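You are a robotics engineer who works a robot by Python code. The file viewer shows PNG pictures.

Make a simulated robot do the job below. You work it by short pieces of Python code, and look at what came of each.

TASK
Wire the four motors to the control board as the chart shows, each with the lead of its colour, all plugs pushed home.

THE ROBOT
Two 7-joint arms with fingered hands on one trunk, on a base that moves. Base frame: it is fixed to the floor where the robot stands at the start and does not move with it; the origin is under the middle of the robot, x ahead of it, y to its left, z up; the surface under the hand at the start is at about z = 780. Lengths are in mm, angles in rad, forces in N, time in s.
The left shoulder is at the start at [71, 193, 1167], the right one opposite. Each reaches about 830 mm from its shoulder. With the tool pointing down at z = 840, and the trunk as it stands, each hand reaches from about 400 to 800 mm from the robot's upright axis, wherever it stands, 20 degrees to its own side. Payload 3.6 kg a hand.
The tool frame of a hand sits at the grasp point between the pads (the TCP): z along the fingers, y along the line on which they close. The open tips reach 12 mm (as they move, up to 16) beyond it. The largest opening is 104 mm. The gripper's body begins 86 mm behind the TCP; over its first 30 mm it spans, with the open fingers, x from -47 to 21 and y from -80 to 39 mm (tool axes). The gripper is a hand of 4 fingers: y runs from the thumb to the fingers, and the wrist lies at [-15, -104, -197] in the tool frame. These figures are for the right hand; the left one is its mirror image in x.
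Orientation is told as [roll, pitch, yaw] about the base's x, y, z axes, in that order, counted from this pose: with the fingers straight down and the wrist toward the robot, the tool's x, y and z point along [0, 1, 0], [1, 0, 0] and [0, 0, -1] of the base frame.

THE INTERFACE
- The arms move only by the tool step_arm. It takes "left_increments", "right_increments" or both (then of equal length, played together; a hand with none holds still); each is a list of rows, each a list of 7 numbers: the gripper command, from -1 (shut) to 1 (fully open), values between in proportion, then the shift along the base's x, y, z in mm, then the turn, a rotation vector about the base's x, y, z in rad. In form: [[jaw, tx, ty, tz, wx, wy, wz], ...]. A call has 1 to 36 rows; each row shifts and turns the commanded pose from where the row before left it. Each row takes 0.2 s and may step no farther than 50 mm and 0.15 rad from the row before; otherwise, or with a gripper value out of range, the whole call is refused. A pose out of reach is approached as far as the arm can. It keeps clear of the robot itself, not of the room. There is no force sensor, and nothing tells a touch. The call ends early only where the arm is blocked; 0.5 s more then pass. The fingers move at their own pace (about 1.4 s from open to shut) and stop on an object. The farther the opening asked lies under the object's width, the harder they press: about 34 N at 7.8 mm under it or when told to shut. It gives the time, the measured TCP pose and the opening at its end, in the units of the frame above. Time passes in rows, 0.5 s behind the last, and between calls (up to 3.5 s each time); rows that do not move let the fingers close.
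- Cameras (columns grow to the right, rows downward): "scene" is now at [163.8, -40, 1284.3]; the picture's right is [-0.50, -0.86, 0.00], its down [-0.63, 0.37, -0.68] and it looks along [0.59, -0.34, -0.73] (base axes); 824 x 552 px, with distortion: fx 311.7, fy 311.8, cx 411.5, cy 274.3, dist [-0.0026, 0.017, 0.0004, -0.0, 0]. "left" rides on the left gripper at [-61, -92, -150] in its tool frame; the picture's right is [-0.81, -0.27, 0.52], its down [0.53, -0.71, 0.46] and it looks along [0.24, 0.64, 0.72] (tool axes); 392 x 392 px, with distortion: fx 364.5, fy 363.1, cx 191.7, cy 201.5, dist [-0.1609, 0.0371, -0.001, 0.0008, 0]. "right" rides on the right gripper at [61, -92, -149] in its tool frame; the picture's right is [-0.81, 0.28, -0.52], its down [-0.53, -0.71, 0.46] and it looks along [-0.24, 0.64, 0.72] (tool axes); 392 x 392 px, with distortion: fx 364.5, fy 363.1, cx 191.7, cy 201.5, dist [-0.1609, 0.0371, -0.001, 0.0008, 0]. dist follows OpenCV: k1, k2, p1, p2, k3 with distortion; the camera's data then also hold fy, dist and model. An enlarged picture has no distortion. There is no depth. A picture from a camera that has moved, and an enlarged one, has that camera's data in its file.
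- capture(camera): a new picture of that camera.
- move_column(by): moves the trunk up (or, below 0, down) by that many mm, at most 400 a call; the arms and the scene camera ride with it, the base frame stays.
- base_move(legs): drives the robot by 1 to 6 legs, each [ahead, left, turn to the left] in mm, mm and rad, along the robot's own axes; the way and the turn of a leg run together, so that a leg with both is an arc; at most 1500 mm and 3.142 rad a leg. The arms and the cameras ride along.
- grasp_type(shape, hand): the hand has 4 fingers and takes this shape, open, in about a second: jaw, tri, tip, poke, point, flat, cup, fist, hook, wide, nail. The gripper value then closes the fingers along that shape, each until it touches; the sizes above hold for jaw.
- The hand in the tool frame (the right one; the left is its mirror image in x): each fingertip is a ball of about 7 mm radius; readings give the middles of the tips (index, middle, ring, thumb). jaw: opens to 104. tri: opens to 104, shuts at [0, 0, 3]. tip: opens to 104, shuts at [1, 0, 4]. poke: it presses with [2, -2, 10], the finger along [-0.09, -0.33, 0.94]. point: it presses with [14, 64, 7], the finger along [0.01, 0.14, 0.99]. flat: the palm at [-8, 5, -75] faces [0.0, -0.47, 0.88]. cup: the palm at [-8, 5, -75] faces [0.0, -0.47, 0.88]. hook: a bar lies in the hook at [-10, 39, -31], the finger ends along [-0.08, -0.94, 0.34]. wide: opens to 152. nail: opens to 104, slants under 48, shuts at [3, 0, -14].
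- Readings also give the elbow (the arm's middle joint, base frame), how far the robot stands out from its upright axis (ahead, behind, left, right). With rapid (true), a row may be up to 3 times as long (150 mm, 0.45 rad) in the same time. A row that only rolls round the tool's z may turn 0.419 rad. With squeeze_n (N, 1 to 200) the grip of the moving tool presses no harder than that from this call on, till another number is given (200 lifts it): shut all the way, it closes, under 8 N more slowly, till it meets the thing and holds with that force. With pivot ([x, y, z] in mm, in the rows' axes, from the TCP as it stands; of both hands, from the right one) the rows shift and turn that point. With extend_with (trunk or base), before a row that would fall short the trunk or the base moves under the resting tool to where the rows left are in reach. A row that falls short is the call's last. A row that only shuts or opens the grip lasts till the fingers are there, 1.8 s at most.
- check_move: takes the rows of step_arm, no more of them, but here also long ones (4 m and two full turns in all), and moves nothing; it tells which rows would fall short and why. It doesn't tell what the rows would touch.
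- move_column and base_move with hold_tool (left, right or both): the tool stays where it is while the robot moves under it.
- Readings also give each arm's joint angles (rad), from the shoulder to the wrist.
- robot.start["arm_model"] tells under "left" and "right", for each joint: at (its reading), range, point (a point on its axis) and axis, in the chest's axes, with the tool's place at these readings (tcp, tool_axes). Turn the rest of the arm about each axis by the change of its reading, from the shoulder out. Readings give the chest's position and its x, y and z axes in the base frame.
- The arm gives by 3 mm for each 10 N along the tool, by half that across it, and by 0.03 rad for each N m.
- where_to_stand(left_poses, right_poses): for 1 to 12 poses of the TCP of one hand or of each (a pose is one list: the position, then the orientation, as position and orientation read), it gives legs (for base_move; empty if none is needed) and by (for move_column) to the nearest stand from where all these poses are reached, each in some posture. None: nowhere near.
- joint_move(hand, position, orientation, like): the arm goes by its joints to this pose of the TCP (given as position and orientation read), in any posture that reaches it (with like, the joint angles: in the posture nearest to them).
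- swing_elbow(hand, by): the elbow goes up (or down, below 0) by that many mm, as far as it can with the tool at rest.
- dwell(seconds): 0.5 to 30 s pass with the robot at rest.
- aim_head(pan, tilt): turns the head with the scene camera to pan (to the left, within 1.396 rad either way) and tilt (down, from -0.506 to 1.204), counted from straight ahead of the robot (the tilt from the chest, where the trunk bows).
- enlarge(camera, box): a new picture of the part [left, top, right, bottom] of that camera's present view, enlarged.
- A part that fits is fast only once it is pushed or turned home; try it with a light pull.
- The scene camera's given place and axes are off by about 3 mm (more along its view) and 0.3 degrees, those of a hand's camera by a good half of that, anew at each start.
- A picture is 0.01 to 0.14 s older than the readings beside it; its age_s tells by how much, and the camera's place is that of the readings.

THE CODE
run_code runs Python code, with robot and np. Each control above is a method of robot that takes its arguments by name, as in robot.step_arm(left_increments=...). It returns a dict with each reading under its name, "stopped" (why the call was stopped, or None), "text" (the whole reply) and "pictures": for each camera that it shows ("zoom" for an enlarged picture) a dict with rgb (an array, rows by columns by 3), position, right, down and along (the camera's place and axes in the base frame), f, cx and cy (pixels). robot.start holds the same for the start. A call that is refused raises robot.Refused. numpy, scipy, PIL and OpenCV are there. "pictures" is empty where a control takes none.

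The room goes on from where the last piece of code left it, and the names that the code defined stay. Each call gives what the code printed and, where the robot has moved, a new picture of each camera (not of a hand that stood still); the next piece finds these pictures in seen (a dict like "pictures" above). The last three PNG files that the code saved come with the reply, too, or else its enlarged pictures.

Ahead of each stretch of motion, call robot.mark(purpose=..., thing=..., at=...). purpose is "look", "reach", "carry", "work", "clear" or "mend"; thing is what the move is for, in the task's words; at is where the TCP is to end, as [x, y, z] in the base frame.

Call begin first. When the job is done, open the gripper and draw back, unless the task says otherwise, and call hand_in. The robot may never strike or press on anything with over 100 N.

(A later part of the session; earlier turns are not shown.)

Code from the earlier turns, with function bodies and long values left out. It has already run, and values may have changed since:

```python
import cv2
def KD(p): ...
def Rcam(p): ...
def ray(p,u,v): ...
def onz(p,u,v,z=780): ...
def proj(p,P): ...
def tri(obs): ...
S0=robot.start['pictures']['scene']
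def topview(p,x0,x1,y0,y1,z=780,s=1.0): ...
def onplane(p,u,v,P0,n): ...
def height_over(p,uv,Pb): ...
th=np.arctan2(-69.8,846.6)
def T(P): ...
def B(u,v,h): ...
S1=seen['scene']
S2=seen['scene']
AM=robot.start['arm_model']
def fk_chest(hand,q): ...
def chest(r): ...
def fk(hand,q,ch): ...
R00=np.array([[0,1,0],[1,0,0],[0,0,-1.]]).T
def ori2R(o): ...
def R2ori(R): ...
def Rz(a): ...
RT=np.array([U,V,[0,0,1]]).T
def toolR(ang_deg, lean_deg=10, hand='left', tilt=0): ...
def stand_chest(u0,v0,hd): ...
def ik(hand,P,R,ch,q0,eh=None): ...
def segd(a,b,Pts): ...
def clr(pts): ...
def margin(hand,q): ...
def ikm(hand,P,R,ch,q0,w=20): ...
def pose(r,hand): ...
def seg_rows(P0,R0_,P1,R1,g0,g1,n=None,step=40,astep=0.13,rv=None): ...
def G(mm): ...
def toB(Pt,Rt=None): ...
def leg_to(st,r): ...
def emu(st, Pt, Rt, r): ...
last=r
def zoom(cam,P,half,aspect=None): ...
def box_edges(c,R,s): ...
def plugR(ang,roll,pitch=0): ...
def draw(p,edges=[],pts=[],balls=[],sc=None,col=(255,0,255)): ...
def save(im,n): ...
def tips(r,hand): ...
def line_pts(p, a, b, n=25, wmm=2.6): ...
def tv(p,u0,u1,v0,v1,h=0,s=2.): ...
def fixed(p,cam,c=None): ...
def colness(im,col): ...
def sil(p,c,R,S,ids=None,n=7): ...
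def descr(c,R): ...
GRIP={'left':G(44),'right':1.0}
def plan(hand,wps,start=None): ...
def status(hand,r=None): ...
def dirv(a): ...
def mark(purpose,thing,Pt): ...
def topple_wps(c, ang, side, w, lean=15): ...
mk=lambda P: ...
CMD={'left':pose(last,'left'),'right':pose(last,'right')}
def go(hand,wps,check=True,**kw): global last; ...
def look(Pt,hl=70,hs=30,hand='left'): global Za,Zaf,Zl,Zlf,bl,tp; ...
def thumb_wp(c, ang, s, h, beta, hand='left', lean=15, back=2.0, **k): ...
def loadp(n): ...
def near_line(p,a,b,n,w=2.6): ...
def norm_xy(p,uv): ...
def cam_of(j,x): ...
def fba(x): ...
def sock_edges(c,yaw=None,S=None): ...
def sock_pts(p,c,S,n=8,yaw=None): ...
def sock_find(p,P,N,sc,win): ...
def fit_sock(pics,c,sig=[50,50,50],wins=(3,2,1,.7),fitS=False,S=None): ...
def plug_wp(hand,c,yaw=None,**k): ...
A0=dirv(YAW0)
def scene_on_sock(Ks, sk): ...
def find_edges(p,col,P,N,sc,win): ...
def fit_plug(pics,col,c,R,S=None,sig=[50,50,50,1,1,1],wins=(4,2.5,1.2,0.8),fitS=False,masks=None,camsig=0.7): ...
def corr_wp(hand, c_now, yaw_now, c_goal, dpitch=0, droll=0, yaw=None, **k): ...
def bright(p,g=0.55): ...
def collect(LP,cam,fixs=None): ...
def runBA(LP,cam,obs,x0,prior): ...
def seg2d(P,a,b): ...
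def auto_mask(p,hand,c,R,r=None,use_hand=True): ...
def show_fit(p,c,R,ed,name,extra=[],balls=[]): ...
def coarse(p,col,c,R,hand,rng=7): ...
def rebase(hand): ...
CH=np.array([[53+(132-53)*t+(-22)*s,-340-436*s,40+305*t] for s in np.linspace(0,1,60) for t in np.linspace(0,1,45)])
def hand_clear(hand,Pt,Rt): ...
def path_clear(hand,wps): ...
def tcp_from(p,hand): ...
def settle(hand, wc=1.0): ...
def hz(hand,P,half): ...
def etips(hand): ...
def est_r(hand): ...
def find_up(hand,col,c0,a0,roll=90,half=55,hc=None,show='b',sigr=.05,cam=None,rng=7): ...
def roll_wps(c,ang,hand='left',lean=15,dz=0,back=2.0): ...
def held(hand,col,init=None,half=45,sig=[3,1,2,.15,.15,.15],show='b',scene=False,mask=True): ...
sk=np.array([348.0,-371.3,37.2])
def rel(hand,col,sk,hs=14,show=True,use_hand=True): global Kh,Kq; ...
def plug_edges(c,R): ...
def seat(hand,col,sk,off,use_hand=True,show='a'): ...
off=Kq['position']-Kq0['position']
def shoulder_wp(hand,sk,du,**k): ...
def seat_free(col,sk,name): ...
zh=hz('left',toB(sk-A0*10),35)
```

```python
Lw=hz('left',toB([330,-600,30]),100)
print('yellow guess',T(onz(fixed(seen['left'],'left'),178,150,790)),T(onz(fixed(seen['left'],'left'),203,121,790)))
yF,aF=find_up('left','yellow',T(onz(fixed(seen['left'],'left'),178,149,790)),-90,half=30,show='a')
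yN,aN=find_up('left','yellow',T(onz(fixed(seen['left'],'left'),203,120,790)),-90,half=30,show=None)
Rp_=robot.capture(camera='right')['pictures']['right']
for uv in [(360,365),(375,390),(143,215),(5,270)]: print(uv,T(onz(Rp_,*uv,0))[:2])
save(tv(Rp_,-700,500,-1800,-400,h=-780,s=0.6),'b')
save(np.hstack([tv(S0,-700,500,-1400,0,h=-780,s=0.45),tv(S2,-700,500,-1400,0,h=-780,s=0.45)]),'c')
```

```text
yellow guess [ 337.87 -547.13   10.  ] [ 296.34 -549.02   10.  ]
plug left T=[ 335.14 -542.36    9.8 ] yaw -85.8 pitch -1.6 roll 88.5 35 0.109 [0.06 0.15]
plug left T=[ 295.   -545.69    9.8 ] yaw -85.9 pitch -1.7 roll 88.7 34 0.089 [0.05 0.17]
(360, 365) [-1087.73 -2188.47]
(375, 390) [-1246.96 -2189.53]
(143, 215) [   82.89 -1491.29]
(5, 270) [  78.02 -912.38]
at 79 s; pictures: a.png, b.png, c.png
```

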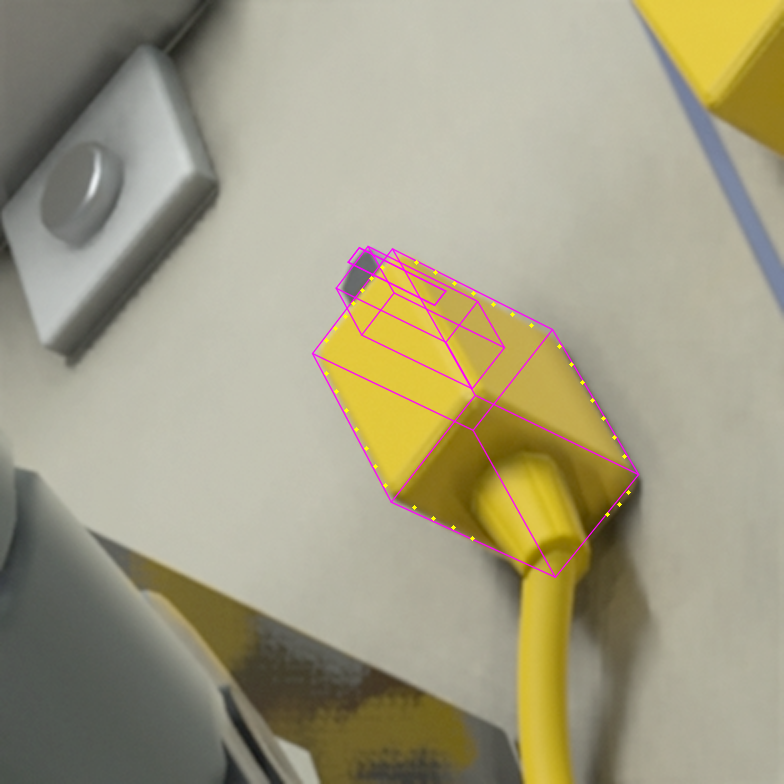

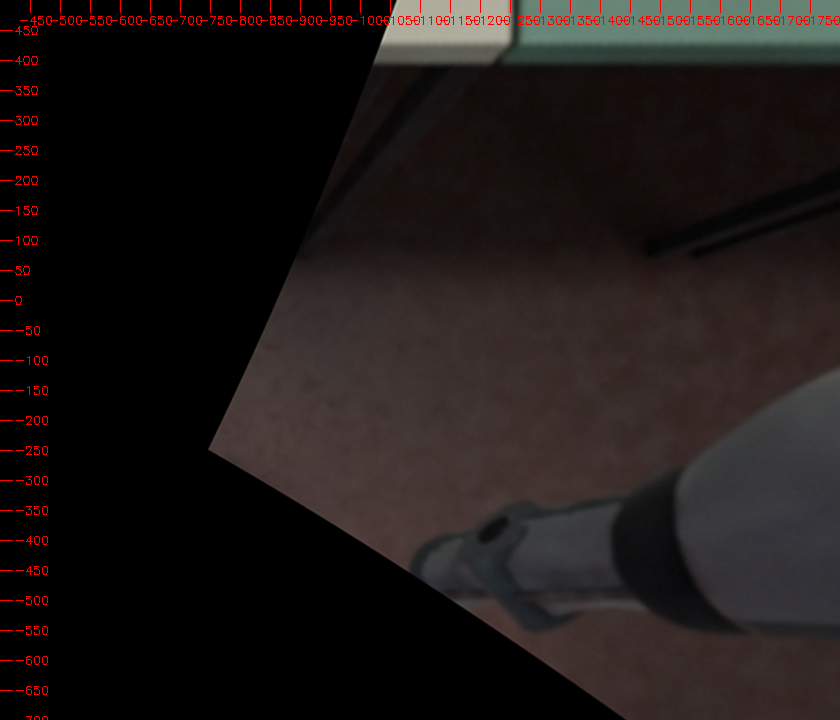

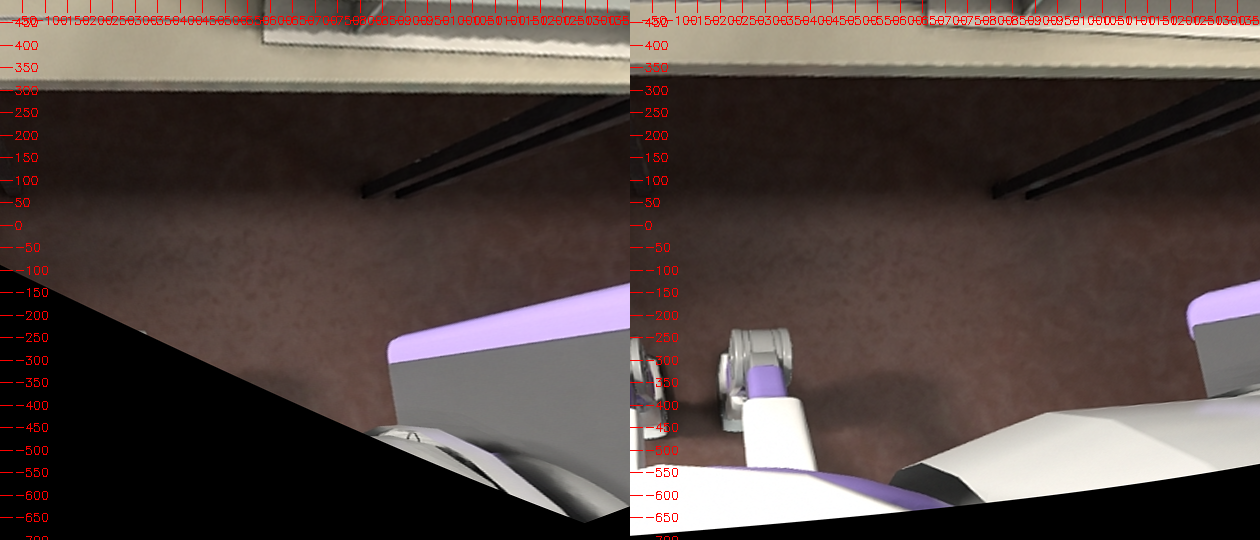

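```python
def robot_pose(r):
    x,y,h=r['robot x, y, heading'];return np.array([x,y,0.]),Rz(h)
Pb_,Rb_=robot_pose(last)
tuckP=Pb_+Rb_@np.array([185,500,1060.]);tuckR=Rb_@Rz(0.75)@R00
wpsT=[dict(p=np.array([235,-170,170.]),R=toolR(40,8),n=6),dict(p=np.array([130,60,240.]),R=toolR(85,3),n=7),dict(p=T(tuckP),R=RT.T@tuckR,n=6)]
path_clear('left',wpsT);print(robot.check_move(left_increments=plan('left',wpsT,CMD['left']))['text'])
stR=(-125,-860,20);ch=stand_chest(*stR)
def arm_clear(pts): return min(segd(pts[1],pts[3],CH),segd(pts[3],pts[5],CH))
qR=np.array([1.9,0.6,-1.9,1.5,1.2,-0.8,0.3])*[1,1,-1,1,1,1,1]
print(np.array(AM['right']['at']),np.array(AM['left']['at']))
for k,(P,a,ln,tl) in dict(Npinch=([295,-546,16],-86,-20,0),Fpinch=([335,-542,16],-86,-20,0),put=([250,-720,16],-20,-20,0),roll=([250,-720,20],-20,15,-25),mZ=([338,-762,41],0,15,0),bZ=([338,-451,41],0,15,0),rollF=([265,-560,20],0,15,-25),rollF2=([265,-560,12],0,15,0)).items():
    out=[]
    for eh in (280,400):
        best=None
        for q7 in (-2,0,2):
            q,e,pts=ik('right',np.array(P,float),toolR(a,ln,'right',tl),ch,np.array([1.9,0.5,1.9,1.5,-1.2,-0.8,q7]),eh)
            if best is None or e<best[1]-0.5: best=(q,e,pts)
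        q,e,pts=best;out.append('%4.1f q=%s el=%s c=%.0f'%(e,np.round(q,1),np.round(pts[3]),arm_clear(pts)))
    print(k,' | '.join(out),hand_clear('right',np.array(P,float),toolR(a,ln,'right',tl)))
```

```text
rows 19 least room to chart ('cam', np.float64(101.09196819805285)) row 0
every row is in reach
left fingertips at the last pose, as now bent (base frame): [[401.0, 345.0, 1056.0], [376.0, 344.0, 1107.0], [365.0, 356.0, 1115.0], [364.0, 327.0, 1057.0]]
[ 0.34  1.21  0.9   2.45  1.46 -1.8   0.59] [ 1.79  0.15 -0.7   1.62  0.56 -2.01  0.79]
Npinch 215.3 q=[ 1.7 -0.4  2.6  0.  -2.4 -0.9  0.5] el=[ 219. -825.  257.] c=119 | 215.3 q=[ 1.7 -0.4  2.6  0.  -2.4 -0.9  0.5] el=[ 220. -825.  258.] c=119 ('wrist', np.float64(54.507499137102215))
Fpinch 179.0 q=[ 1.7 -0.4  2.6  0.  -2.5 -0.8  0.6] el=[ 221. -825.  262.] c=119 | 179.0 q=[ 1.7 -0.4  2.6  0.  -2.5 -0.8  0.6] el=[ 222. -825.  262.] c=119 ('wrist', np.float64(92.97339176369118))
put 121.2 q=[ 2.1 -0.4  2.6  1.6 -1.2 -1.5 -2.2] el=[ 248. -815.  375.] c=123 | 121.2 q=[ 2.1 -0.4  2.6  1.6 -1.2 -1.5 -2.2] el=[ 248. -815.  376.] c=123 ('cam', np.float64(116.83524631336581))
roll 221.2 q=[ 1.7 -0.4  2.6  0.  -2.6 -1.5 -0.6] el=[ 221. -825.  262.] c=119 | 221.2 q=[ 1.7 -0.4  2.6  0.  -2.6 -1.5 -0.6] el=[ 221. -825.  262.] c=119 ('cam', np.float64(46.649519516731075))
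mZ 101.2 q=[ 2.3 -0.4  2.6  1.8 -1.1 -1.4 -2.9] el=[ 245. -816.  433.] c=140 | 101.2 q=[ 2.3 -0.4  2.6  1.8 -1.1 -1.4 -2.9] el=[ 244. -816.  434.] c=140 ('cam', np.float64(156.78894193867836))
bZ 133.1 q=[ 1.7 -0.4  2.6  0.  -1.8 -0.9 -1.4] el=[ 225. -824.  269.] c=119 | 133.1 q=[ 1.7 -0.4  2.6  0.  -1.8 -0.9 -1.4] el=[ 225. -823.  270.] c=119 ('cam', np.float64(127.95362214300252))
rollF 192.5 q=[ 1.7 -0.4  2.6  0.  -2.2 -1.2 -1.1] el=[ 225. -823.  271.] c=118 | 192.5 q=[ 1.7 -0.4  2.6  0.  -2.2 -1.2 -1.1] el=[ 225. -823.  271.] c=118 ('cam', np.float64(58.180587725695034))
rollF2 182.5 q=[ 1.7 -0.4  2.6  0.  -2.  -1.1 -1.3] el=[ 218. -826.  254.] c=119 | 182.5 q=[ 1.7 -0.4  2.6  0.  -2.  -1.1 -1.3] el=[ 218. -826.  255.] c=119 ('cam', np.float64(69.97392018942348))
at 79 s; pictures: scene
```

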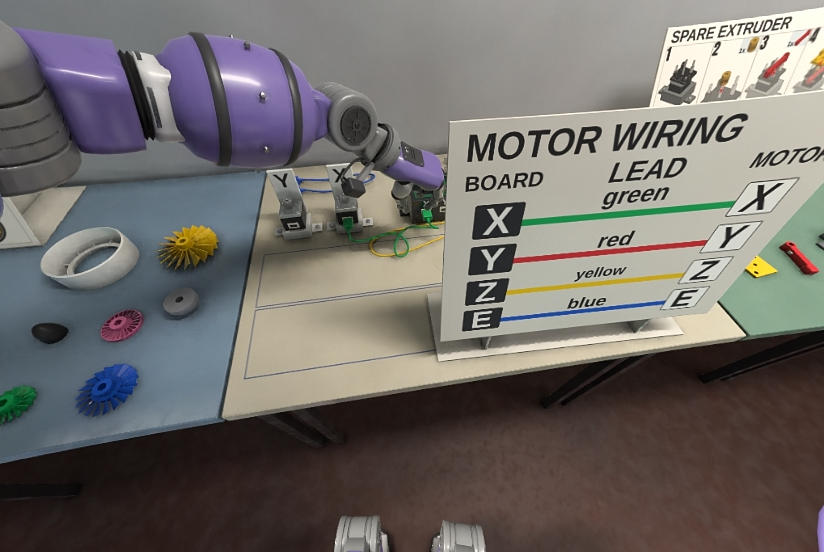

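```python
def survey(hand,st,T_,ehs=(280,400)):
    ch=stand_chest(*st);print(st)
    for k,(P,a,ln,tl) in T_.items():
        out=[];R=toolR(a,ln,hand,tl)
        for eh in ehs:
            best=None
            for q7 in (0,-2,2):
                q,e,pts=ik(hand,np.array(P,float),R,ch,np.array([1.9,0.5,-1.9,1.5,1.2,-0.8,q7]),eh)
                if best is None or e<best[1]-0.5: best=(q,e,pts)
                if best[1]<0.5: break
            q,e,pts=best;out.append('%4.1f q=%s el=%s c=%.0f'%(e,np.round(q,1),np.round(pts[3]),arm_clear(pts)))
        hc=hand_clear(hand,np.array(P,float),R);print(' ',k,' | '.join(out),hc[0],round(hc[1]))
TR=dict(Npinch=([295,-546,16],-86,-20,0),Fpinch=([335,-542,16],-86,-20,0),put=([250,-720,16],-20,-20,0),roll=([250,-720,20],-20,15,-25),mZ=([338,-762,41],0,15,0),bZ=([338,-451,41],0,15,0),rollF=([265,-560,20],0,15,-25),rollF2=([265,-560,12],0,15,0),Nroll=([305,-546,20],-86,15,-25),Nlevel=([286,-546,12],-86,15,0))
survey('right',stR,TR)
```

```text
(-125, -860, 20)
  Npinch  0.0 q=[ 1.7  0.  -1.8  1.6  0.5 -1.3  2.2] el=[ 278. -900.  280.] c=114 |  0.0 q=[ 2.2 -0.2 -2.4  1.6  0.8 -1.   2.7] el=[ 260. -830.  400.] c=114 wrist 55
  Fpinch  0.0 q=[ 1.7  0.1 -1.8  1.5  0.5 -1.2  2.1] el=[ 280. -904.  280.] c=153 |  0.0 q=[ 2.2 -0.2 -2.4  1.5  0.9 -0.9  2.6] el=[ 263. -835.  400.] c=143 wrist 93
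  put  0.0 q=[ 1.6  0.8 -1.7  2.   1.1 -0.6  0.5] el=[  282. -1123.   280.] c=224 |  0.0 q=[ 2.2  0.5 -2.4  2.   0.4 -0.2  1.6] el=[  319. -1050.   399.] c=224 cam 117
  roll  0.0 q=[ 1.7  0.3 -1.7  1.9  0.9 -1.5  0.7] el=[ 301. -992.  280.] c=122 |  0.0 q=[ 2.2  0.2 -2.2  1.9  1.1 -1.   0.9] el=[ 311. -939.  400.] c=122 cam 47
  mZ  0.0 q=[ 1.6  0.9 -1.5  2.   0.9 -0.8  0. ] el=[  270. -1151.   280.] c=231 |  0.0 q=[ 2.2  0.7 -2.3  2.   0.6 -0.5  0.6] el=[  309. -1104.   400.] c=231 cam 157
  bZ  0.0 q=[ 1.7 -0.2 -1.5  0.9  1.  -0.8 -0.1] el=[ 239. -834.  280.] c=130 |  0.4 q=[ 2.1 -0.4 -2.5  0.9  2.1 -0.3 -0.1] el=[ 225. -790.  386.] c=102 cam 128
  rollF  0.0 q=[ 1.7 -0.1 -1.6  1.3  1.  -1.3  0.1] el=[ 256. -858.  280.] c=131 |  0.0 q=[ 2.2 -0.3 -2.2  1.3  1.6 -0.8  0.3] el=[ 246. -813.  400.] c=125 cam 58
  rollF2  0.0 q=[ 1.7  0.2 -1.8  1.6  0.7 -0.8  0.5] el=[ 291. -937.  280.] c=144 |  0.0 q=[ 2.2 -0.1 -2.3  1.6  0.6 -0.5  1.2] el=[ 286. -872.  400.] c=144 cam 70
  Nroll  6.7 q=[ 1.7 -0.4 -1.5  0.6  0.9 -1.5  1.2] el=[ 201. -788.  295.] c=82 |  8.7 q=[ 1.9 -0.4 -1.9  0.6  1.4 -1.4  1.2] el=[ 210. -786.  323.] c=83 wrist 128
  Nlevel  0.0 q=[ 1.7 -0.4 -1.8  1.   0.7 -1.7  1.6] el=[ 203. -796.  280.] c=89 |  4.6 q=[ 1.9 -0.4 -2.   1.   1.  -1.5  1.8] el=[ 210. -787.  318.] c=84 wrist 30
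at 79 s; pictures: none, as the robot has not moved
```

```python
def legs_to(sts,r):
    x,y,h=r['robot x, y, heading'];P=np.array([x,y,780.]);out=[]
    for st in sts:
        Pn=toB([st[0],st[1],0]);hn=np.radians(st[2])+th;dh=hn-h
        dd=Rz(-h-dh/2)@(Pn-P)*((dh/2)/np.sin(dh/2) if abs(dh)>1e-4 else 1);out.append([float(dd[0]),float(dd[1]),float(dh)]);P,h=Pn,hn
    return out
def where(r=None):
    r=last if r is None else r;x,y,h=r['robot x, y, heading'];print('stand',T([x,y,780])[:2],np.degrees(h-th),'chest',T(r['chest position']))
mark('clear','green lead plug',T(tuckP))
go('left',wpsT)
mark('reach','yellow lead plug',[295,-546,16])
lg=legs_to([(-290,-790,2),stR],last);print(lg)
r=robot.base_move(legs=lg);print(r['stopped']);where(r)
r=robot.aim_head(pan=0.15,tilt=1.0)
r=robot.grasp_type(shape='tip',hand='right');last=r;print(r['text']);GRIP['right']=1.0
for hnd in('left','right'): CMD[hnd]=pose(last,hnd)
```

```text
t=83.7 left TCP [-15.75, 226.37, 279.4] ang 120.9 lean -0.2 tilt -0.5 w 25.2 el [-336.29  209.98  295.8 ] q [2.532, 2.423, -1.279, 2.414, 1.368, -1.723, 0.59] stop None
   meas-cmd [-0.43, -0.64, -0.6] [-0.38, 0.3, -0.11]
[[59.183395113907984, -564.5954258425552, 0.24364520432727735], [149.22476119495045, -100.61062153843453, 0.3141592653589793]]
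stopped in leg 2: the robot was blocked (the scanner: something stands in the base's way); the commanded pose is now the measured one
stand [-206.99 -841.05] 11.187653016729683 chest [-155.53 -828.78  394.9 ]
time_s: 95.6
left_position: [226.8, -188.2, 1060.2]
left_orientation: [-0.001, 0.007, 0.87]
left_grip_width: 25.2
left_shape: tip
left_fingertips: [[-0.3, 19.9, 2.8], [8.8, -3.0, -46.4], [25.0, -6.9, -55.2], [0.0, -21.1, 3.0]]
left_joint angles: [2.531, 2.417, -1.279, 2.412, 1.367, -1.723, 0.593]
left_elbow: [-69.8, -306.4, 1074.8]
right_position: [345.7, -1182.5, 1059.7]
right_orientation: [-0.003, -0.001, -0.626]
right_grip_width: 103.5
right_shape: tip
right_fingertips: [[-0.3, 57.8, 2.6], [-9.1, -3.2, -42.9], [-25.6, -6.8, -50.7], [0.0, -58.7, 2.3]]
right_joint angles: [-0.471, 0.747, 1.826, 2.433, 1.333, -1.833, 0.576]
right_elbow: [47.3, -1145.6, 1051.0]
trunk travel left (down, up): [-399.0, 138.0]
robot x, y, heading: [104.1, -711.2, 0.113]
stands out: [331.0, 260.0, 560.0, 555.0]
chest position: [156.4, -703.2, 1174.9]
chest axes: [[0.8736, 0.1049, -0.4751], [-0.1192, 0.9929, 0.0], [0.4718, 0.0567, 0.8799]]
head pan, tilt: [0.15, 0.998]
at 96 s; pictures: scene, right, left
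```

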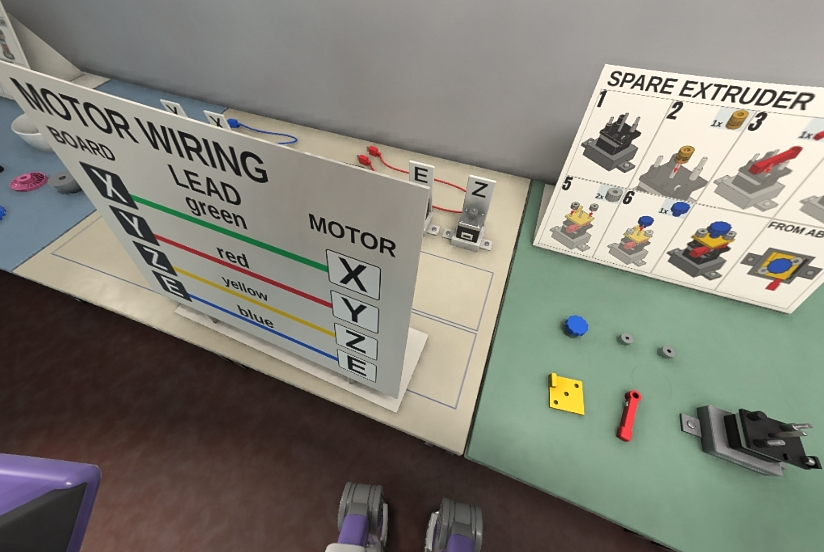

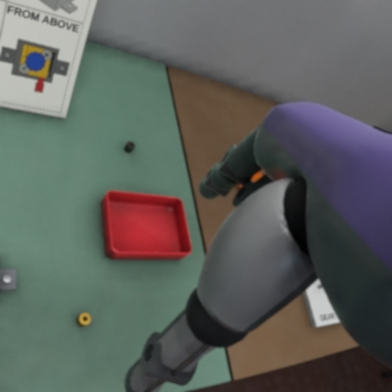

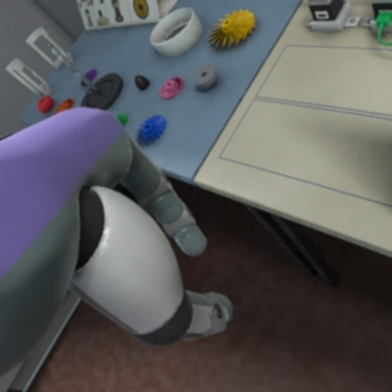

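```python
Sr=fixed(seen['scene'],'scene');print(T(Sr['position']))
print('chart TR',[ (T(a),b) for a,b in [tri([(Sr,429,184),(S1,412+0,0)])]][:0])
Pch=onz(Sr,396,413,783);print('plate FR',T(Pch),T(onz(Sr,428,335,783)))
nch=np.cross(RT@np.array([-22,-436,0.]),RT@np.array([79,0,305.]));P0c=toB([53,-340,40])
print('TR',T(onplane(Sr,429,184,P0c,nch)),'BR',T(onplane(Sr,398,399,P0c,nch)),'TL',T(onplane(Sr,0,60,P0c,nch)))
Pb=T(onz(Sr,398,399,820));print(Pb,T(onz(Sr,429,184,1125)))
print('legs',T(onz(Sr,468,457,780)))
TR=dict(Npinch=([295,-546,16],-86,-20,0),Fpinch=([335,-542,16],-86,-15,0),putF=([265,-560,16],-15,-15,0),put=([250,-760,16],-20,-20,0),roll=([250,-760,20],-20,15,-25),mZ=([338,-762,41],0,15,0),bZ=([338,-451,41],0,15,0))
for st in [(-207,-841,11),(-212,-870,28),(-212,-880,35)]: survey('right',st,TR,ehs=(300,380))
```

```text
[ -46.58 -798.49  490.51]
chart TR []
plate FR [  16.52 -751.43    3.  ] [ 145.39 -756.96    3.  ]
TR [ 111.75 -752.8   347.25] BR [  30.34 -750.23   32.44] TL [ 131.77 -332.25  342.61]
[  29.07 -751.03   40.  ] [ 114.23 -752.08  345.  ]
legs [  -0.41 -863.22    0.  ]
(-207, -841, 11)
  Npinch  0.0 q=[ 1.8 -0.1 -1.9  1.3  0.6 -1.   2. ] el=[ 179. -904.  300.] c=97 |  0.0 q=[ 2.1 -0.3 -2.4  1.3  0.9 -0.7  2.4] el=[ 169. -857.  380.] c=71 wrist 55
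  Fpinch  0.0 q=[ 1.8 -0.2 -1.9  1.   0.7 -1.   1.8] el=[ 167. -879.  300.] c=96 |  0.0 q=[ 2.1 -0.4 -2.5  1.   1.3 -0.6  2.1] el=[ 150. -828.  379.] c=57 wrist 90
  putF  0.0 q=[ 1.8 -0.  -1.8  1.   1.9 -0.6 -0.2] el=[ 186. -925.  300.] c=146 |  0.4 q=[ 2.1 -0.2 -2.4  1.   2.9 -0.4 -0.7] el=[ 185. -889.  363.] c=122 cam 116
  put  0.0 q=[ 1.7  0.6 -1.7  1.6  1.8 -0.6 -0.2] el=[  178. -1131.   300.] c=239 |  0.0 q=[ 2.1  0.5 -2.3  1.6  2.5 -0.3 -0.6] el=[  204. -1092.   380.] c=238 cam 130
  roll  0.0 q=[ 1.8  0.4 -1.7  1.7  1.  -1.3  0.3] el=[  200. -1042.   300.] c=122 |  0.0 q=[ 2.1  0.3 -2.1  1.7  1.2 -1.   0.5] el=[  213. -1013.   380.] c=121 cam 49
  mZ  0.0 q=[ 1.7  0.6 -1.6  1.6  1.3 -0.7 -0.4] el=[  182. -1122.   300.] c=231 |  0.0 q=[ 2.1  0.5 -2.1  1.6  1.5 -0.4 -0.3] el=[  203. -1097.   380.] c=230 cam 157
  bZ 36.9 q=[ 1.7 -0.4 -1.6  0.5  1.4 -0.6 -0.6] el=[ 128. -821.  298.] c=49 | 37.0 q=[ 1.8 -0.4 -1.6  0.5  1.5 -0.6 -0.6] el=[ 129. -821.  302.] c=49 cam 128
(-212, -870, 28)
  Npinch  0.0 q=[ 1.8  0.2 -1.8  1.4  0.6 -1.1  2.1] el=[ 224. -903.  300.] c=114 |  0.0 q=[ 2.1  0.1 -2.3  1.4  0.8 -0.9  2.5] el=[ 217. -857.  380.] c=104 wrist 55
  Fpinch  0.0 q=[ 1.8  0.2 -1.8  1.2  0.7 -1.1  1.9] el=[ 217. -887.  300.] c=131 |  0.0 q=[ 2.1  0.  -2.3  1.2  1.  -0.8  2.2] el=[ 208. -842.  380.] c=105 wrist 90
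  putF  0.0 q=[ 1.8  0.4 -1.7  1.2  1.6 -0.6  0.1] el=[ 235. -942.  300.] c=178 |  0.0 q=[ 2.1  0.2 -2.3  1.2  2.6 -0.3 -0.4] el=[ 235. -897.  380.] c=156 cam 116
  put  0.0 q=[ 1.6  1.  -1.6  1.8  1.6 -0.6  0. ] el=[  209. -1144.   300.] c=239 |  0.0 q=[ 2.1  0.9 -2.3  1.8  2.  -0.2 -0.2] el=[  239. -1104.   380.] c=239 cam 130
  roll  0.0 q=[ 1.7  0.7 -1.6  1.9  0.9 -1.3  0.5] el=[  240. -1041.   300.] c=124 |  0.0 q=[ 2.1  0.6 -2.1  1.9  1.1 -1.1  0.7] el=[  255. -1009.   380.] c=124 cam 49
  mZ  0.0 q=[ 1.6  1.  -1.4  1.8  1.1 -0.7 -0.2] el=[  214. -1135.   300.] c=231 |  0.0 q=[ 2.1  0.9 -2.1  1.8  1.1 -0.4  0. ] el=[  238. -1109.   380.] c=231 cam 157
  bZ  0.0 q=[ 1.8 -0.2 -1.5  0.5  1.4 -0.7 -0.6] el=[ 159. -799.  300.] c=56 |  1.6 q=[ 2.  -0.3 -2.6  0.5  2.7 -0.4 -0.8] el=[ 155. -781.  345.] c=37 cam 128
(-212, -880, 35)
  Npinch  0.0 q=[ 1.8  0.4 -1.8  1.5  0.5 -1.2  2.2] el=[ 242. -901.  300.] c=114 |  0.0 q=[ 2.1  0.2 -2.3  1.5  0.7 -1.   2.5] el=[ 236. -855.  380.] c=114 wrist 55
  Fpinch  0.0 q=[ 1.8  0.3 -1.8  1.3  0.6 -1.1  2. ] el=[ 237. -887.  300.] c=143 |  0.0 q=[ 2.1  0.2 -2.3  1.3  0.9 -0.9  2.3] el=[ 230. -843.  380.] c=122 wrist 90
  putF  0.0 q=[ 1.8  0.5 -1.7  1.4  1.5 -0.6  0.2] el=[ 253. -946.  300.] c=189 |  0.0 q=[ 2.1  0.4 -2.3  1.4  2.2 -0.2 -0.1] el=[ 256. -902.  380.] c=168 cam 116
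  put  0.0 q=[ 1.4  1.1 -1.4  1.9  1.5 -0.6  0.1] el=[  218. -1146.   300.] c=239 |  0.0 q=[ 2.1  1.  -2.3  1.9  1.8 -0.2  0. ] el=[  251. -1106.   380.] c=239 cam 130
  roll  0.0 q=[ 1.7  0.8 -1.6  2.   0.9 -1.3  0.5] el=[  255. -1039.   300.] c=124 |  0.0 q=[ 2.1  0.7 -2.1  2.   1.  -1.1  0.7] el=[  270. -1006.   380.] c=124 cam 49
  mZ  0.0 q=[ 1.4  1.1 -1.3  1.9  1.1 -0.7 -0.2] el=[  223. -1137.   300.] c=231 |  0.0 q=[ 2.1  1.1 -2.1  1.9  1.  -0.4  0.1] el=[  248. -1111.   380.] c=231 cam 157
  bZ  0.0 q=[ 1.8  0.1 -1.5  0.7  1.3 -0.7 -0.3] el=[ 199. -818.  300.] c=90 |  0.2 q=[ 2.1 -0.1 -2.6  0.7  2.6 -0.3 -0.6] el=[ 184. -781.  374.] c=62 cam 128
at 96 s; pictures: none, as the robot has not moved
```

```python
CH=np.array([[53+(132-53)*t+(-21)*s,-338-415*s,40+307*t] for s in np.linspace(0,1,60) for t in np.linspace(0,1,45)])
print('card BL',T(onz(Sr,533,245,790)),'BR',T(onz(Sr,793,312,790)))
X,e=tri([(Sr,605,65),(S0,533,68)]);print('card TL',T(X),e)
stR=(-215,-875,28)
r=robot.base_move(legs=legs_to([stR],last));print(r['stopped']);where(r)
r=robot.aim_head(pan=-0.05,tilt=1.0);last=r
for hnd in('left','right'): CMD[hnd]=pose(last,hnd)
status('right')
```

```text
card BL [ 389.35 -890.81   10.  ] BR [  392.19 -1309.48    10.  ]
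card TL [ 550.48 -893.19  260.01] [0.17 0.17]
None
stand [-217.56 -872.33] 28.490978429680542 chest [-169.39 -848.09  394.  ]
t=98.4 right TCP [185.45, -1223.4, 280.4] ang -104.4 lean 0.1 tilt -0.1 w 104.1 el [ -104.37 -1295.86   273.8 ] q [-0.471, 0.747, 1.826, 2.433, 1.333, -1.833, 0.576] stop None
at 98 s; pictures: scene, right, left
```

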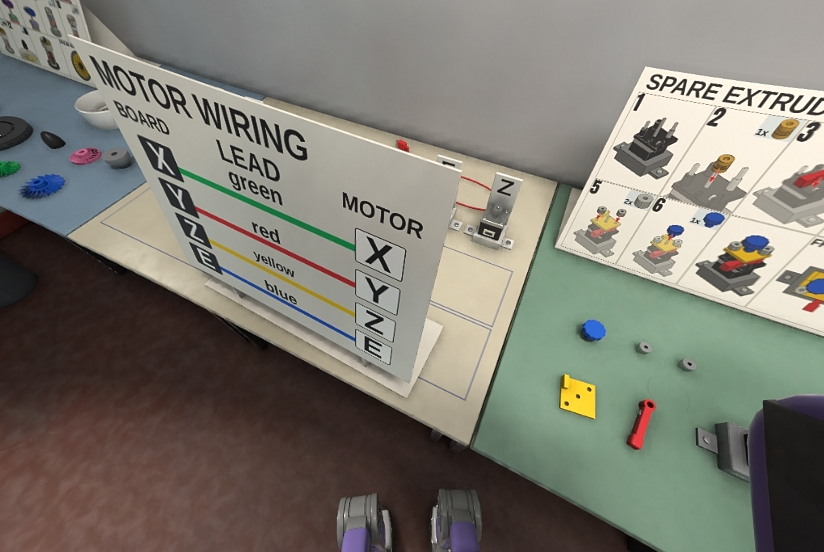

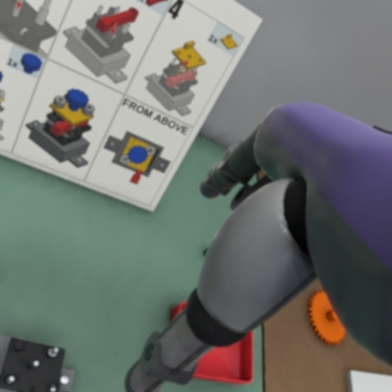

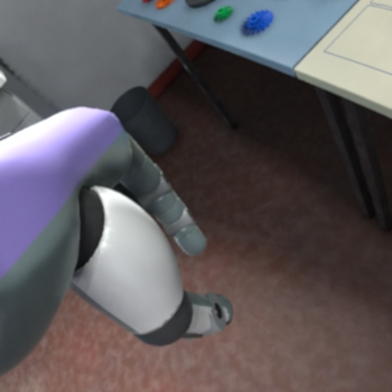

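```python
Sr=fixed(seen['scene'],'scene')
print([T(onz(Sr,*uv,781))[:2] for uv in [(512,271),(492,325),(465,400),(471,446),(556,184)]])
skZ=fit_sock([fixed(zoom('scene',onz(Sr,490,231,817),16),'scene')],onz(Sr,490,231,817),sig=[50,50,.001])
wps=[dict(p=np.array([290,-1080,240.]),R=toolR(-95,-8,'right'),g=G(22),n=5),dict(p=np.array([310,-900,170.]),R=toolR(-86,-15,'right'),n=5),dict(p=np.array([300,-740,130.]),R=toolR(-86,-20,'right'),n=5)]
path_clear('right',wps)
print(robot.check_move(right_increments=plan('right',wps+[dict(p=np.array([295,-560,70.])),dict(p=np.array([295,-546,16.]))],CMD['right']))['text'])
mark('reach','yellow lead plug',[295,-546,16])
go('right',wps);settle('right')
def arm_now(hand):
    ch=chest(last);p,R,pts=fk(hand,last[hand+'_joint angles'],ch);pts=T(pts);print('arm: shoulder',pts[1],'elbow',pts[3],'wrist',pts[5],'centreline room %.0f'%arm_clear(pts));return pts
arm_now('right')
```

```text
[array([ 305.93, -831.05]), array([ 184.5 , -830.39]), array([  52.1 , -830.67]), array([  -0.56, -858.75]), array([ 583.03, -856.69])]
sock [ 351.58 -764.88   37.  ] S [21.  14.4] n 12 rms 0.081 sd [0.05 0.05 0.  ]
rows 15 least room to chart ('wrist', np.float64(63.17371860839414)) row 14
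every row is in reach
right fingertips at the last pose, as now bent (base frame): [[686.0, -458.0, 794.0], [623.0, -483.0, 837.0], [620.0, -500.0, 839.0], [568.0, -457.0, 794.0]]
t=102.0 right TCP [298.98, -740.74, 130.3] ang -85.9 lean -20.1 tilt 0.1 w 20.2 el [  236.42 -1094.37   416.  ] q [-0.859, 2.281, 1.054, 2.197, 0.691, -1.133, 2.185] stop None
   meas-cmd [-1.02, -0.74, 0.3] [0.05, 0.06, 0.08]
   est [299.58, -740.73, 129.93] est-cmd [-0.42, -0.73, -0.07] cam-read [0.8, -0.7, -0.8]
arm: shoulder [  -61.02 -1009.79   382.69] elbow [  237.83 -1097.97   415.85] wrist [ 201.23 -831.06  310.01] centreline room 124
at 102 s; pictures: scene, right, 376_zoom.png
```

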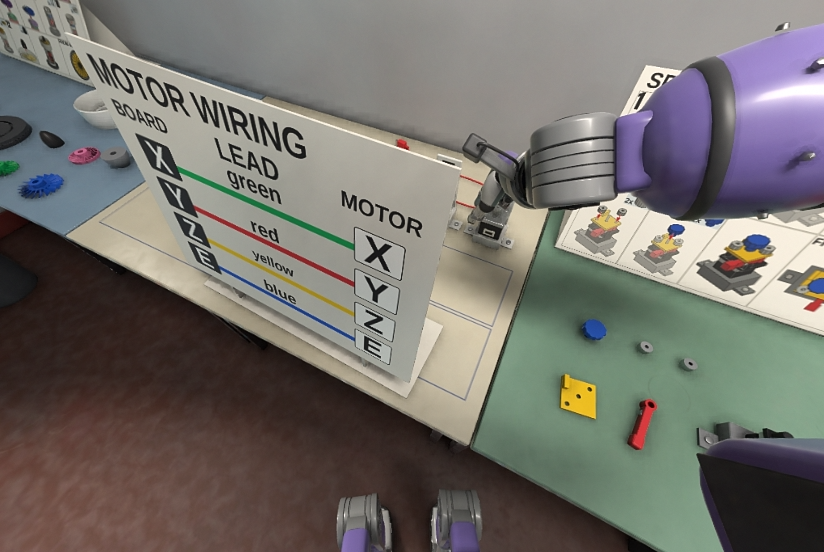

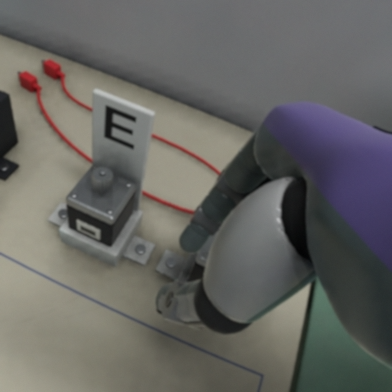

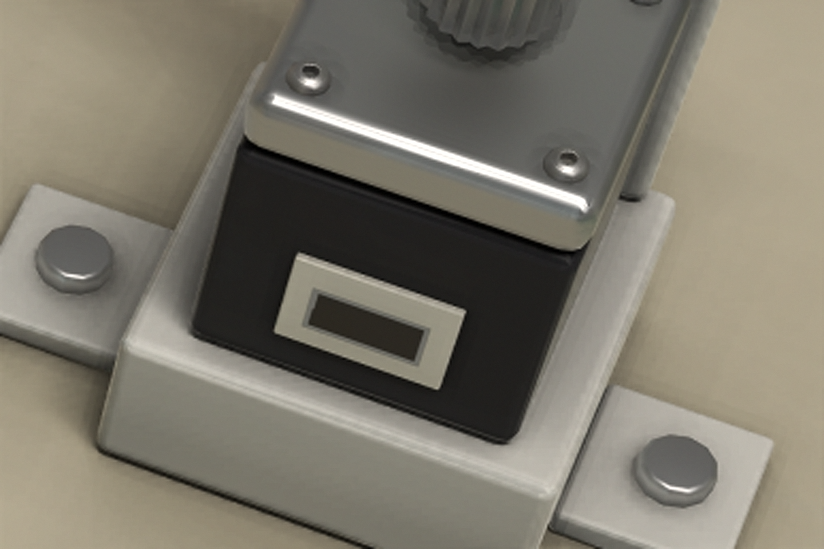

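```python
for tp_,ln in [([295,-560,70.],-20),([295,-546,16.],-20),([335,-542,16.],-15)]:
    print(tp_,robot.check_move(right_increments=plan('right',[dict(p=np.array([300,-600,90.])),dict(p=np.array(tp_),R=toolR(-86,ln,'right'))],CMD['right']))['text'].split('\n')[0])
def chT():
    c,Rc=chest(last);return T(c),RT.T@Rc
q0=np.array(last['right_joint angles'])
for tp_,ln in [([295,-546,16.],-20),([335,-542,16.],-15)]:
    q,e,pts=ik('right',np.array(tp_),toolR(-86,ln,'right'),chT(),q0);print(e,q,pts[3],arm_clear(pts))
tp=etips('right');z=hz('right',(tp[0]+tp[3])/2,62);save(draw(dict(z,rgb=bright(z,.8)),balls=[(tp[0],7),(tp[3],7.5)]),'a');print(last['right_fingertips'])
```

```text
[295, -560, 70.0] right hand would fall short: row 3, 4, 5, 6 (row 3: joint 1, 2 at its end (1 is at the shoulder); short by 9.0 mm and 0.0 rad; another posture of the arm reaches the last pose; with extend_with the robot looks for a place from which the rows are in reach)
[295, -546, 16.0] right hand would fall short: row 3, 4, 5, 6, 7 (row 3: joint 1, 2 at its end (1 is at the shoulder); short by 9.0 mm and 0.0 rad; another posture of the arm reaches the last pose; with extend_with the robot looks for a place from which the rows are in reach)
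[335, -542, 16.0] right hand would fall short: row 3, 4, 5, 6, 7 (row 3: joint 1, 2 at its end (1 is at the shoulder); short by 9.0 mm and 0.0 rad; another posture of the arm reaches the last pose; with extend_with the robot looks for a place from which the rows are in reach)
130.07229092594923 [-1.15  2.57  1.14  1.78  0.52 -0.8   2.27] [  250.48 -1008.82   348.71] 148.61179739781096
143.43260382753664 [-1.15  2.57  1.16  1.69  0.6  -0.78  2.13] [  250.55 -1008.47   349.41] 170.4964553865162
[[0.6, 18.3, 3.8], [-9.5, -2.9, -46.4], [-25.4, -6.6, -55.1], [0.9, -19.0, 2.1]]
at 102 s; pictures: scene, a.png
```

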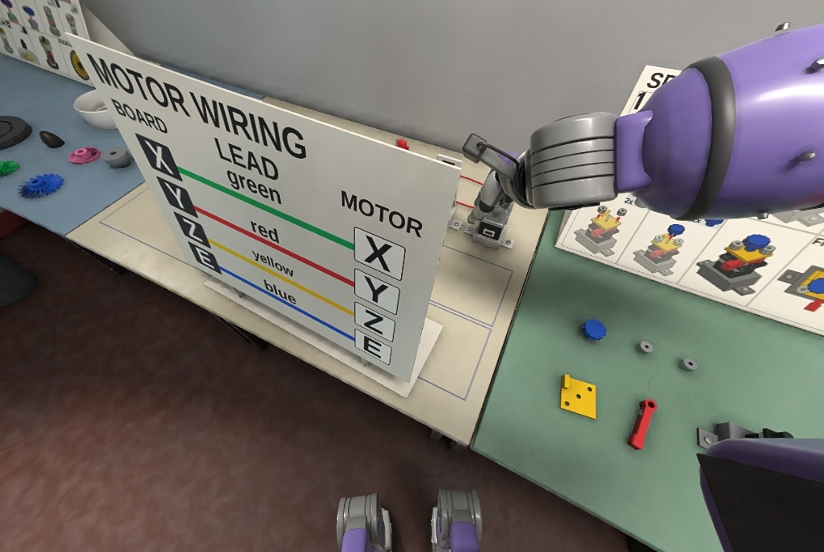

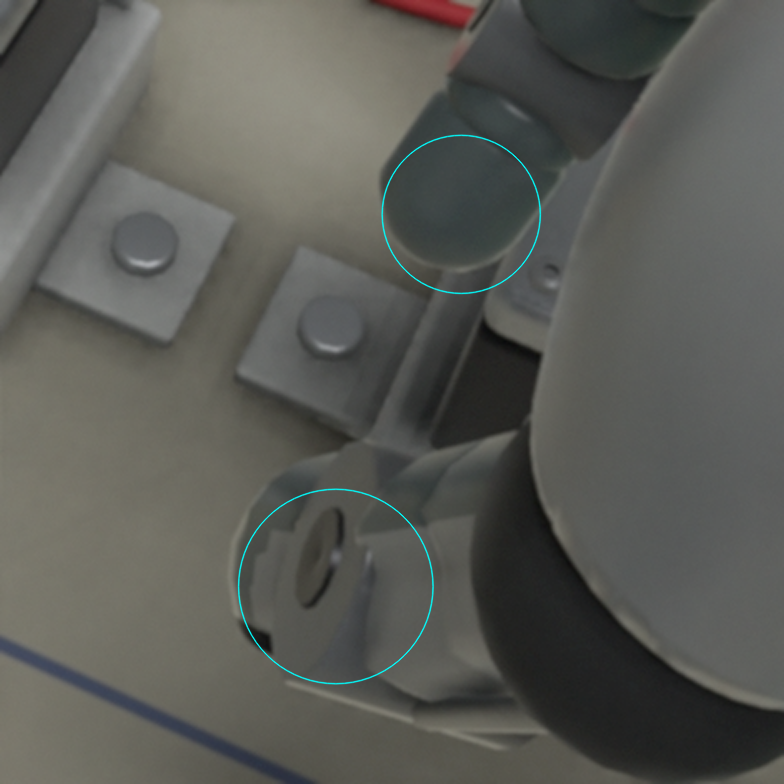

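```python
import inspect
p=robot.capture(camera='scene')['pictures']['scene'];save(bright(p),'a')
p=robot.capture(camera='right')['pictures']['right'];save(bright(p),'b')
print(T(p['position']))
```

```text
[ 207.86 -741.83  290.8 ]
at 102 s; pictures: a.png, b.png
```

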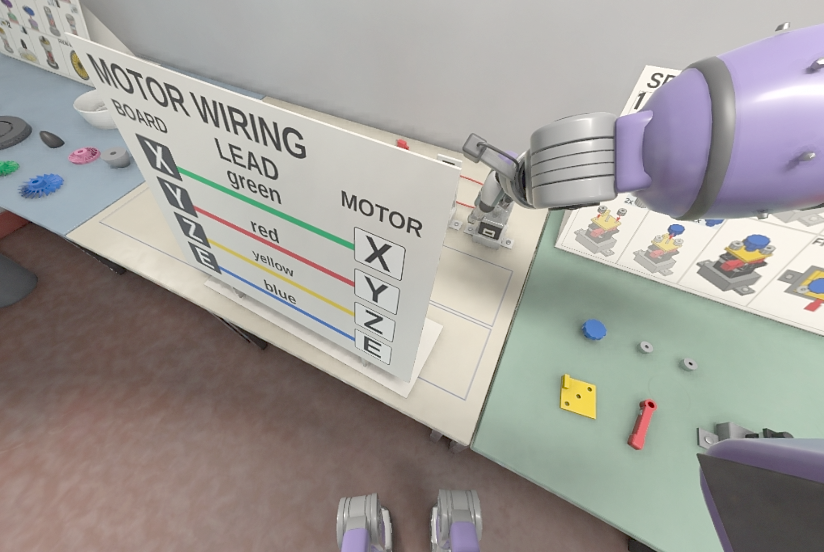

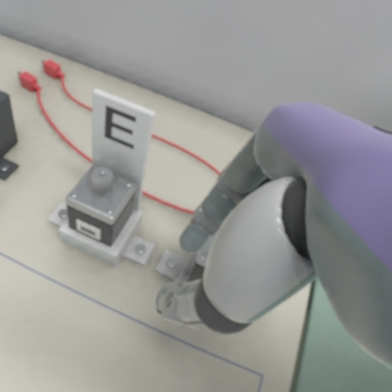

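```python
np.set_printoptions(linewidth=200,suppress=True,precision=2)
hand='right';ch=chT();q0=np.array(last['right_joint angles'])
print(ch[0]);pts=arm_now('right')
print('axis1',ch[1]@np.array(AM['right']['axis'][0]))
def jpath(hand,q0,q1,ch,n=10):
    p0=fk(hand,q0,ch)[0];p1=fk(hand,q1,ch)[0]
    for s in np.linspace(0,1,n+1):
        p,R,pts=fk(hand,q0+(q1-q0)*s,ch);hc=hand_clear(hand,p,R)
        print('%.1f'%s,np.round(p),'el',np.round(pts[3]),'wr',np.round(pts[5]),'dev %.0f'%segd(p0,p1,p[None]),'arm %.0f'%arm_clear(pts),hc[0],round(hc[1]))
for P,a,ln,eh in [((300,-741,130),-86,-20,416),((300,-700,200),-86,-20,450),((280,-900,250),-60,-10,450),((295,-580,80),-86,-20,400)]:
    q,e,pts=ik(hand,np.array(P,float),toolR(a,ln,hand),ch,np.array([2.28,.86,-2.09,2.0,.7,-1.1,2.2]),eh)
    print(P,q,e);jpath(hand,q0,q,ch)
```

```text
[-168.32 -848.9   392.3 ]
arm: shoulder [  -61.02 -1009.79   382.69] elbow [  237.83 -1097.97   415.85] wrist [ 201.23 -831.06  310.01] centreline room 124
axis1 [ 0.48 -0.88 -0.  ]
(300, -741, 130) [ 2.28  0.86 -2.09  2.19  0.69 -1.13  2.18] 0.00012808351012681546
0.0 [ 300. -742.  130.] el [  238. -1098.   416.] wr [ 201. -831.  310.] dev 0 arm 124 wrist 64
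0.1 [ 370. -840.  157.] el [  209. -1151.   457.] wr [ 238. -892.  330.] dev 124 arm 189 wrist 130
0.2 [ 405. -933.  176.] el [  171. -1201.   469.] wr [ 258. -956.  343.] dev 224 arm 250 wrist 191
0.3 [  410. -1000.   173.] el [  137. -1242.   453.] wr [  262. -1007.   341.] dev 284 arm 296 wrist 236
0.4 [  399. -1022.   149.] el [  115. -1267.   417.] wr [  259. -1034.   323.] dev 298 arm 311 wrist 258
0.5 [ 382. -997.  119.] el [  112. -1271.   373.] wr [  254. -1029.   299.] dev 268 arm 311 wrist 255
0.6 [ 363. -936.   98.] el [  129. -1254.   335.] wr [ 248. -996.  280.] dev 207 arm 286 wrist 226
0.7 [ 340. -861.   94.] el [  160. -1222.   316.] wr [ 240. -947.  275.] dev 130 arm 241 wrist 181
0.8 [ 314. -793.  102.] el [  195. -1180.   323.] wr [ 227. -895.  282.] dev 60 arm 192 wrist 132
0.9 [ 296. -751.  115.] el [  225. -1135.   357.] wr [ 212. -853.  295.] dev 18 arm 149 wrist 89
1.0 [ 300. -741.  130.] el [  238. -1097.   416.] wr [ 202. -830.  310.] dev 0 arm 124 wrist 64
(300, -700, 200) [ 2.39  0.75 -1.96  2.13  0.94 -1.21  2.1 ] 0.0003699402785030398
0.0 [ 300. -742.  130.] el [  238. -1098.   416.] wr [ 201. -831.  310.] dev 0 arm 124 wrist 64
0.1 [ 374. -842.  164.] el [  207. -1154.   458.] wr [ 241. -893.  336.] dev 130 arm 192 wrist 132
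0.2 [ 410. -936.  188.] el [  168. -1206.   468.] wr [ 263. -957.  355.] dev 231 arm 255 wrist 195
0.3 [ 415. -999.  188.] el [  133. -1247.   448.] wr [  269. -1008.   357.] dev 288 arm 300 wrist 241
0.4 [  405. -1014.   166.] el [  114. -1269.   407.] wr [  268. -1033.   342.] dev 294 arm 311 wrist 261
0.5 [ 391. -980.  141.] el [  116. -1267.   361.] wr [  268. -1024.   322.] dev 255 arm 311 wrist 254
0.6 [ 374. -909.  129.] el [  139. -1244.   325.] wr [ 266. -984.  311.] dev 183 arm 281 wrist 221
0.7 [ 349. -826.  137.] el [  175. -1204.   313.] wr [ 260. -927.  315.] dev 98 arm 231 wrist 172
0.8 [ 320. -754.  157.] el [  212. -1155.   331.] wr [ 244. -868.  334.] dev 32 arm 176 wrist 116
0.9 [ 298. -710.  178.] el [  237. -1107.   379.] wr [ 221. -819.  357.] dev 3 arm 129 wrist 69
1.0 [ 300. -700.  200.] el [  240. -1067.   450.] wr [ 202. -789.  380.] dev 0 arm 103 wrist 43
(280, -900, 250) [ 2.97  1.52 -2.25  2.36  1.37 -1.15  0.93] 1.1810596788237042
0.0 [ 300. -742.  130.] el [  238. -1098.   416.] wr [ 201. -831.  310.] dev 0 arm 124 wrist 64
0.1 [ 359. -828.  173.] el [  210. -1136.   477.] wr [ 230. -877.  348.] dev 71 arm 172 wrist 112
0.2 [ 392. -917.  216.] el [  168. -1180.   513.] wr [ 247. -933.  385.] dev 117 arm 228 cam 164
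0.3 [ 397. -995.  243.] el [  122. -1224.   520.] wr [ 250. -988.  411.] dev 151 arm 280 cam 212
0.4 [  383. -1044.   247.] el [   84. -1261.   502.] wr [  244. -1034.   422.] dev 178 arm 311 cam 246
0.5 [  364. -1057.   235.] el [   61. -1286.   468.] wr [  237. -1061.   419.] dev 179 arm 311 cam 260
0.6 [  345. -1038.   220.] el [   55. -1297.   430.] wr [  232. -1068.   410.] dev 156 arm 311 cam 254
0.7 [ 329. -997.  214.] el [   66. -1296.   398.] wr [  230. -1057.   406.] dev 115 arm 311 cam 233
0.8 [ 312. -953.  220.] el [   86. -1286.   382.] wr [  228. -1035.   410.] dev 69 arm 311 cam 204
0.9 [ 294. -917.  233.] el [  107. -1274.   384.] wr [  223. -1012.   423.] dev 28 arm 292 cam 178
1.0 [ 280. -899.  250.] el [  121. -1264.   401.] wr [ 214. -994.  442.] dev 0 arm 279 cam 163
(295, -580, 80) [ 2.17  0.28 -2.11  1.68  0.79 -1.06  2.33] 0.0005551967964066114
0.0 [ 300. -742.  130.] el [  238. -1098.   416.] wr [ 201. -831.  310.] dev 0 arm 124 wrist 64
0.1 [ 392. -865.  152.] el [  203. -1165.   448.] wr [ 257. -909.  325.] dev 155 arm 215 wrist 155
0.2 [ 430. -980.  157.] el [  160. -1224.   442.] wr [ 285. -990.  327.] dev 272 arm 295 wrist 235
0.3 [  427. -1050.   125.] el [  124. -1262.   404.] wr [  292. -1049.   303.] dev 333 arm 311 wrist 290
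0.4 [  408. -1050.    69.] el [  107. -1271.   345.] wr [  290. -1064.   258.] dev 333 arm 311 wrist 308
0.5 [ 385. -982.   16.] el [  116. -1249.   285.] wr [  287. -1028.   212.] dev 279 arm 311 wrist 283
0.6 [ 358. -869.   -8.] el [  146. -1199.   243.] wr [ 282. -950.  186.] dev 196 arm 285 wrist 226
0.7 [ 323. -749.   -1.] el [  187. -1130.   233.] wr [ 267. -856.  188.] dev 129 arm 217 wrist 157
0.8 [ 285. -655.   22.] el [  224. -1053.   260.] wr [ 240. -769.  209.] dev 79 arm 160 wrist 100
0.9 [ 268. -600.   46.] el [ 244. -980.  319.] wr [ 210. -705.  235.] dev 47 arm 122 wrist 62
1.0 [ 295. -580.   80.] el [ 238. -919.  400.] wr [ 197. -669.  260.] dev 0 arm 100 wrist 41
at 102 s; pictures: none, as the robot has not moved
```

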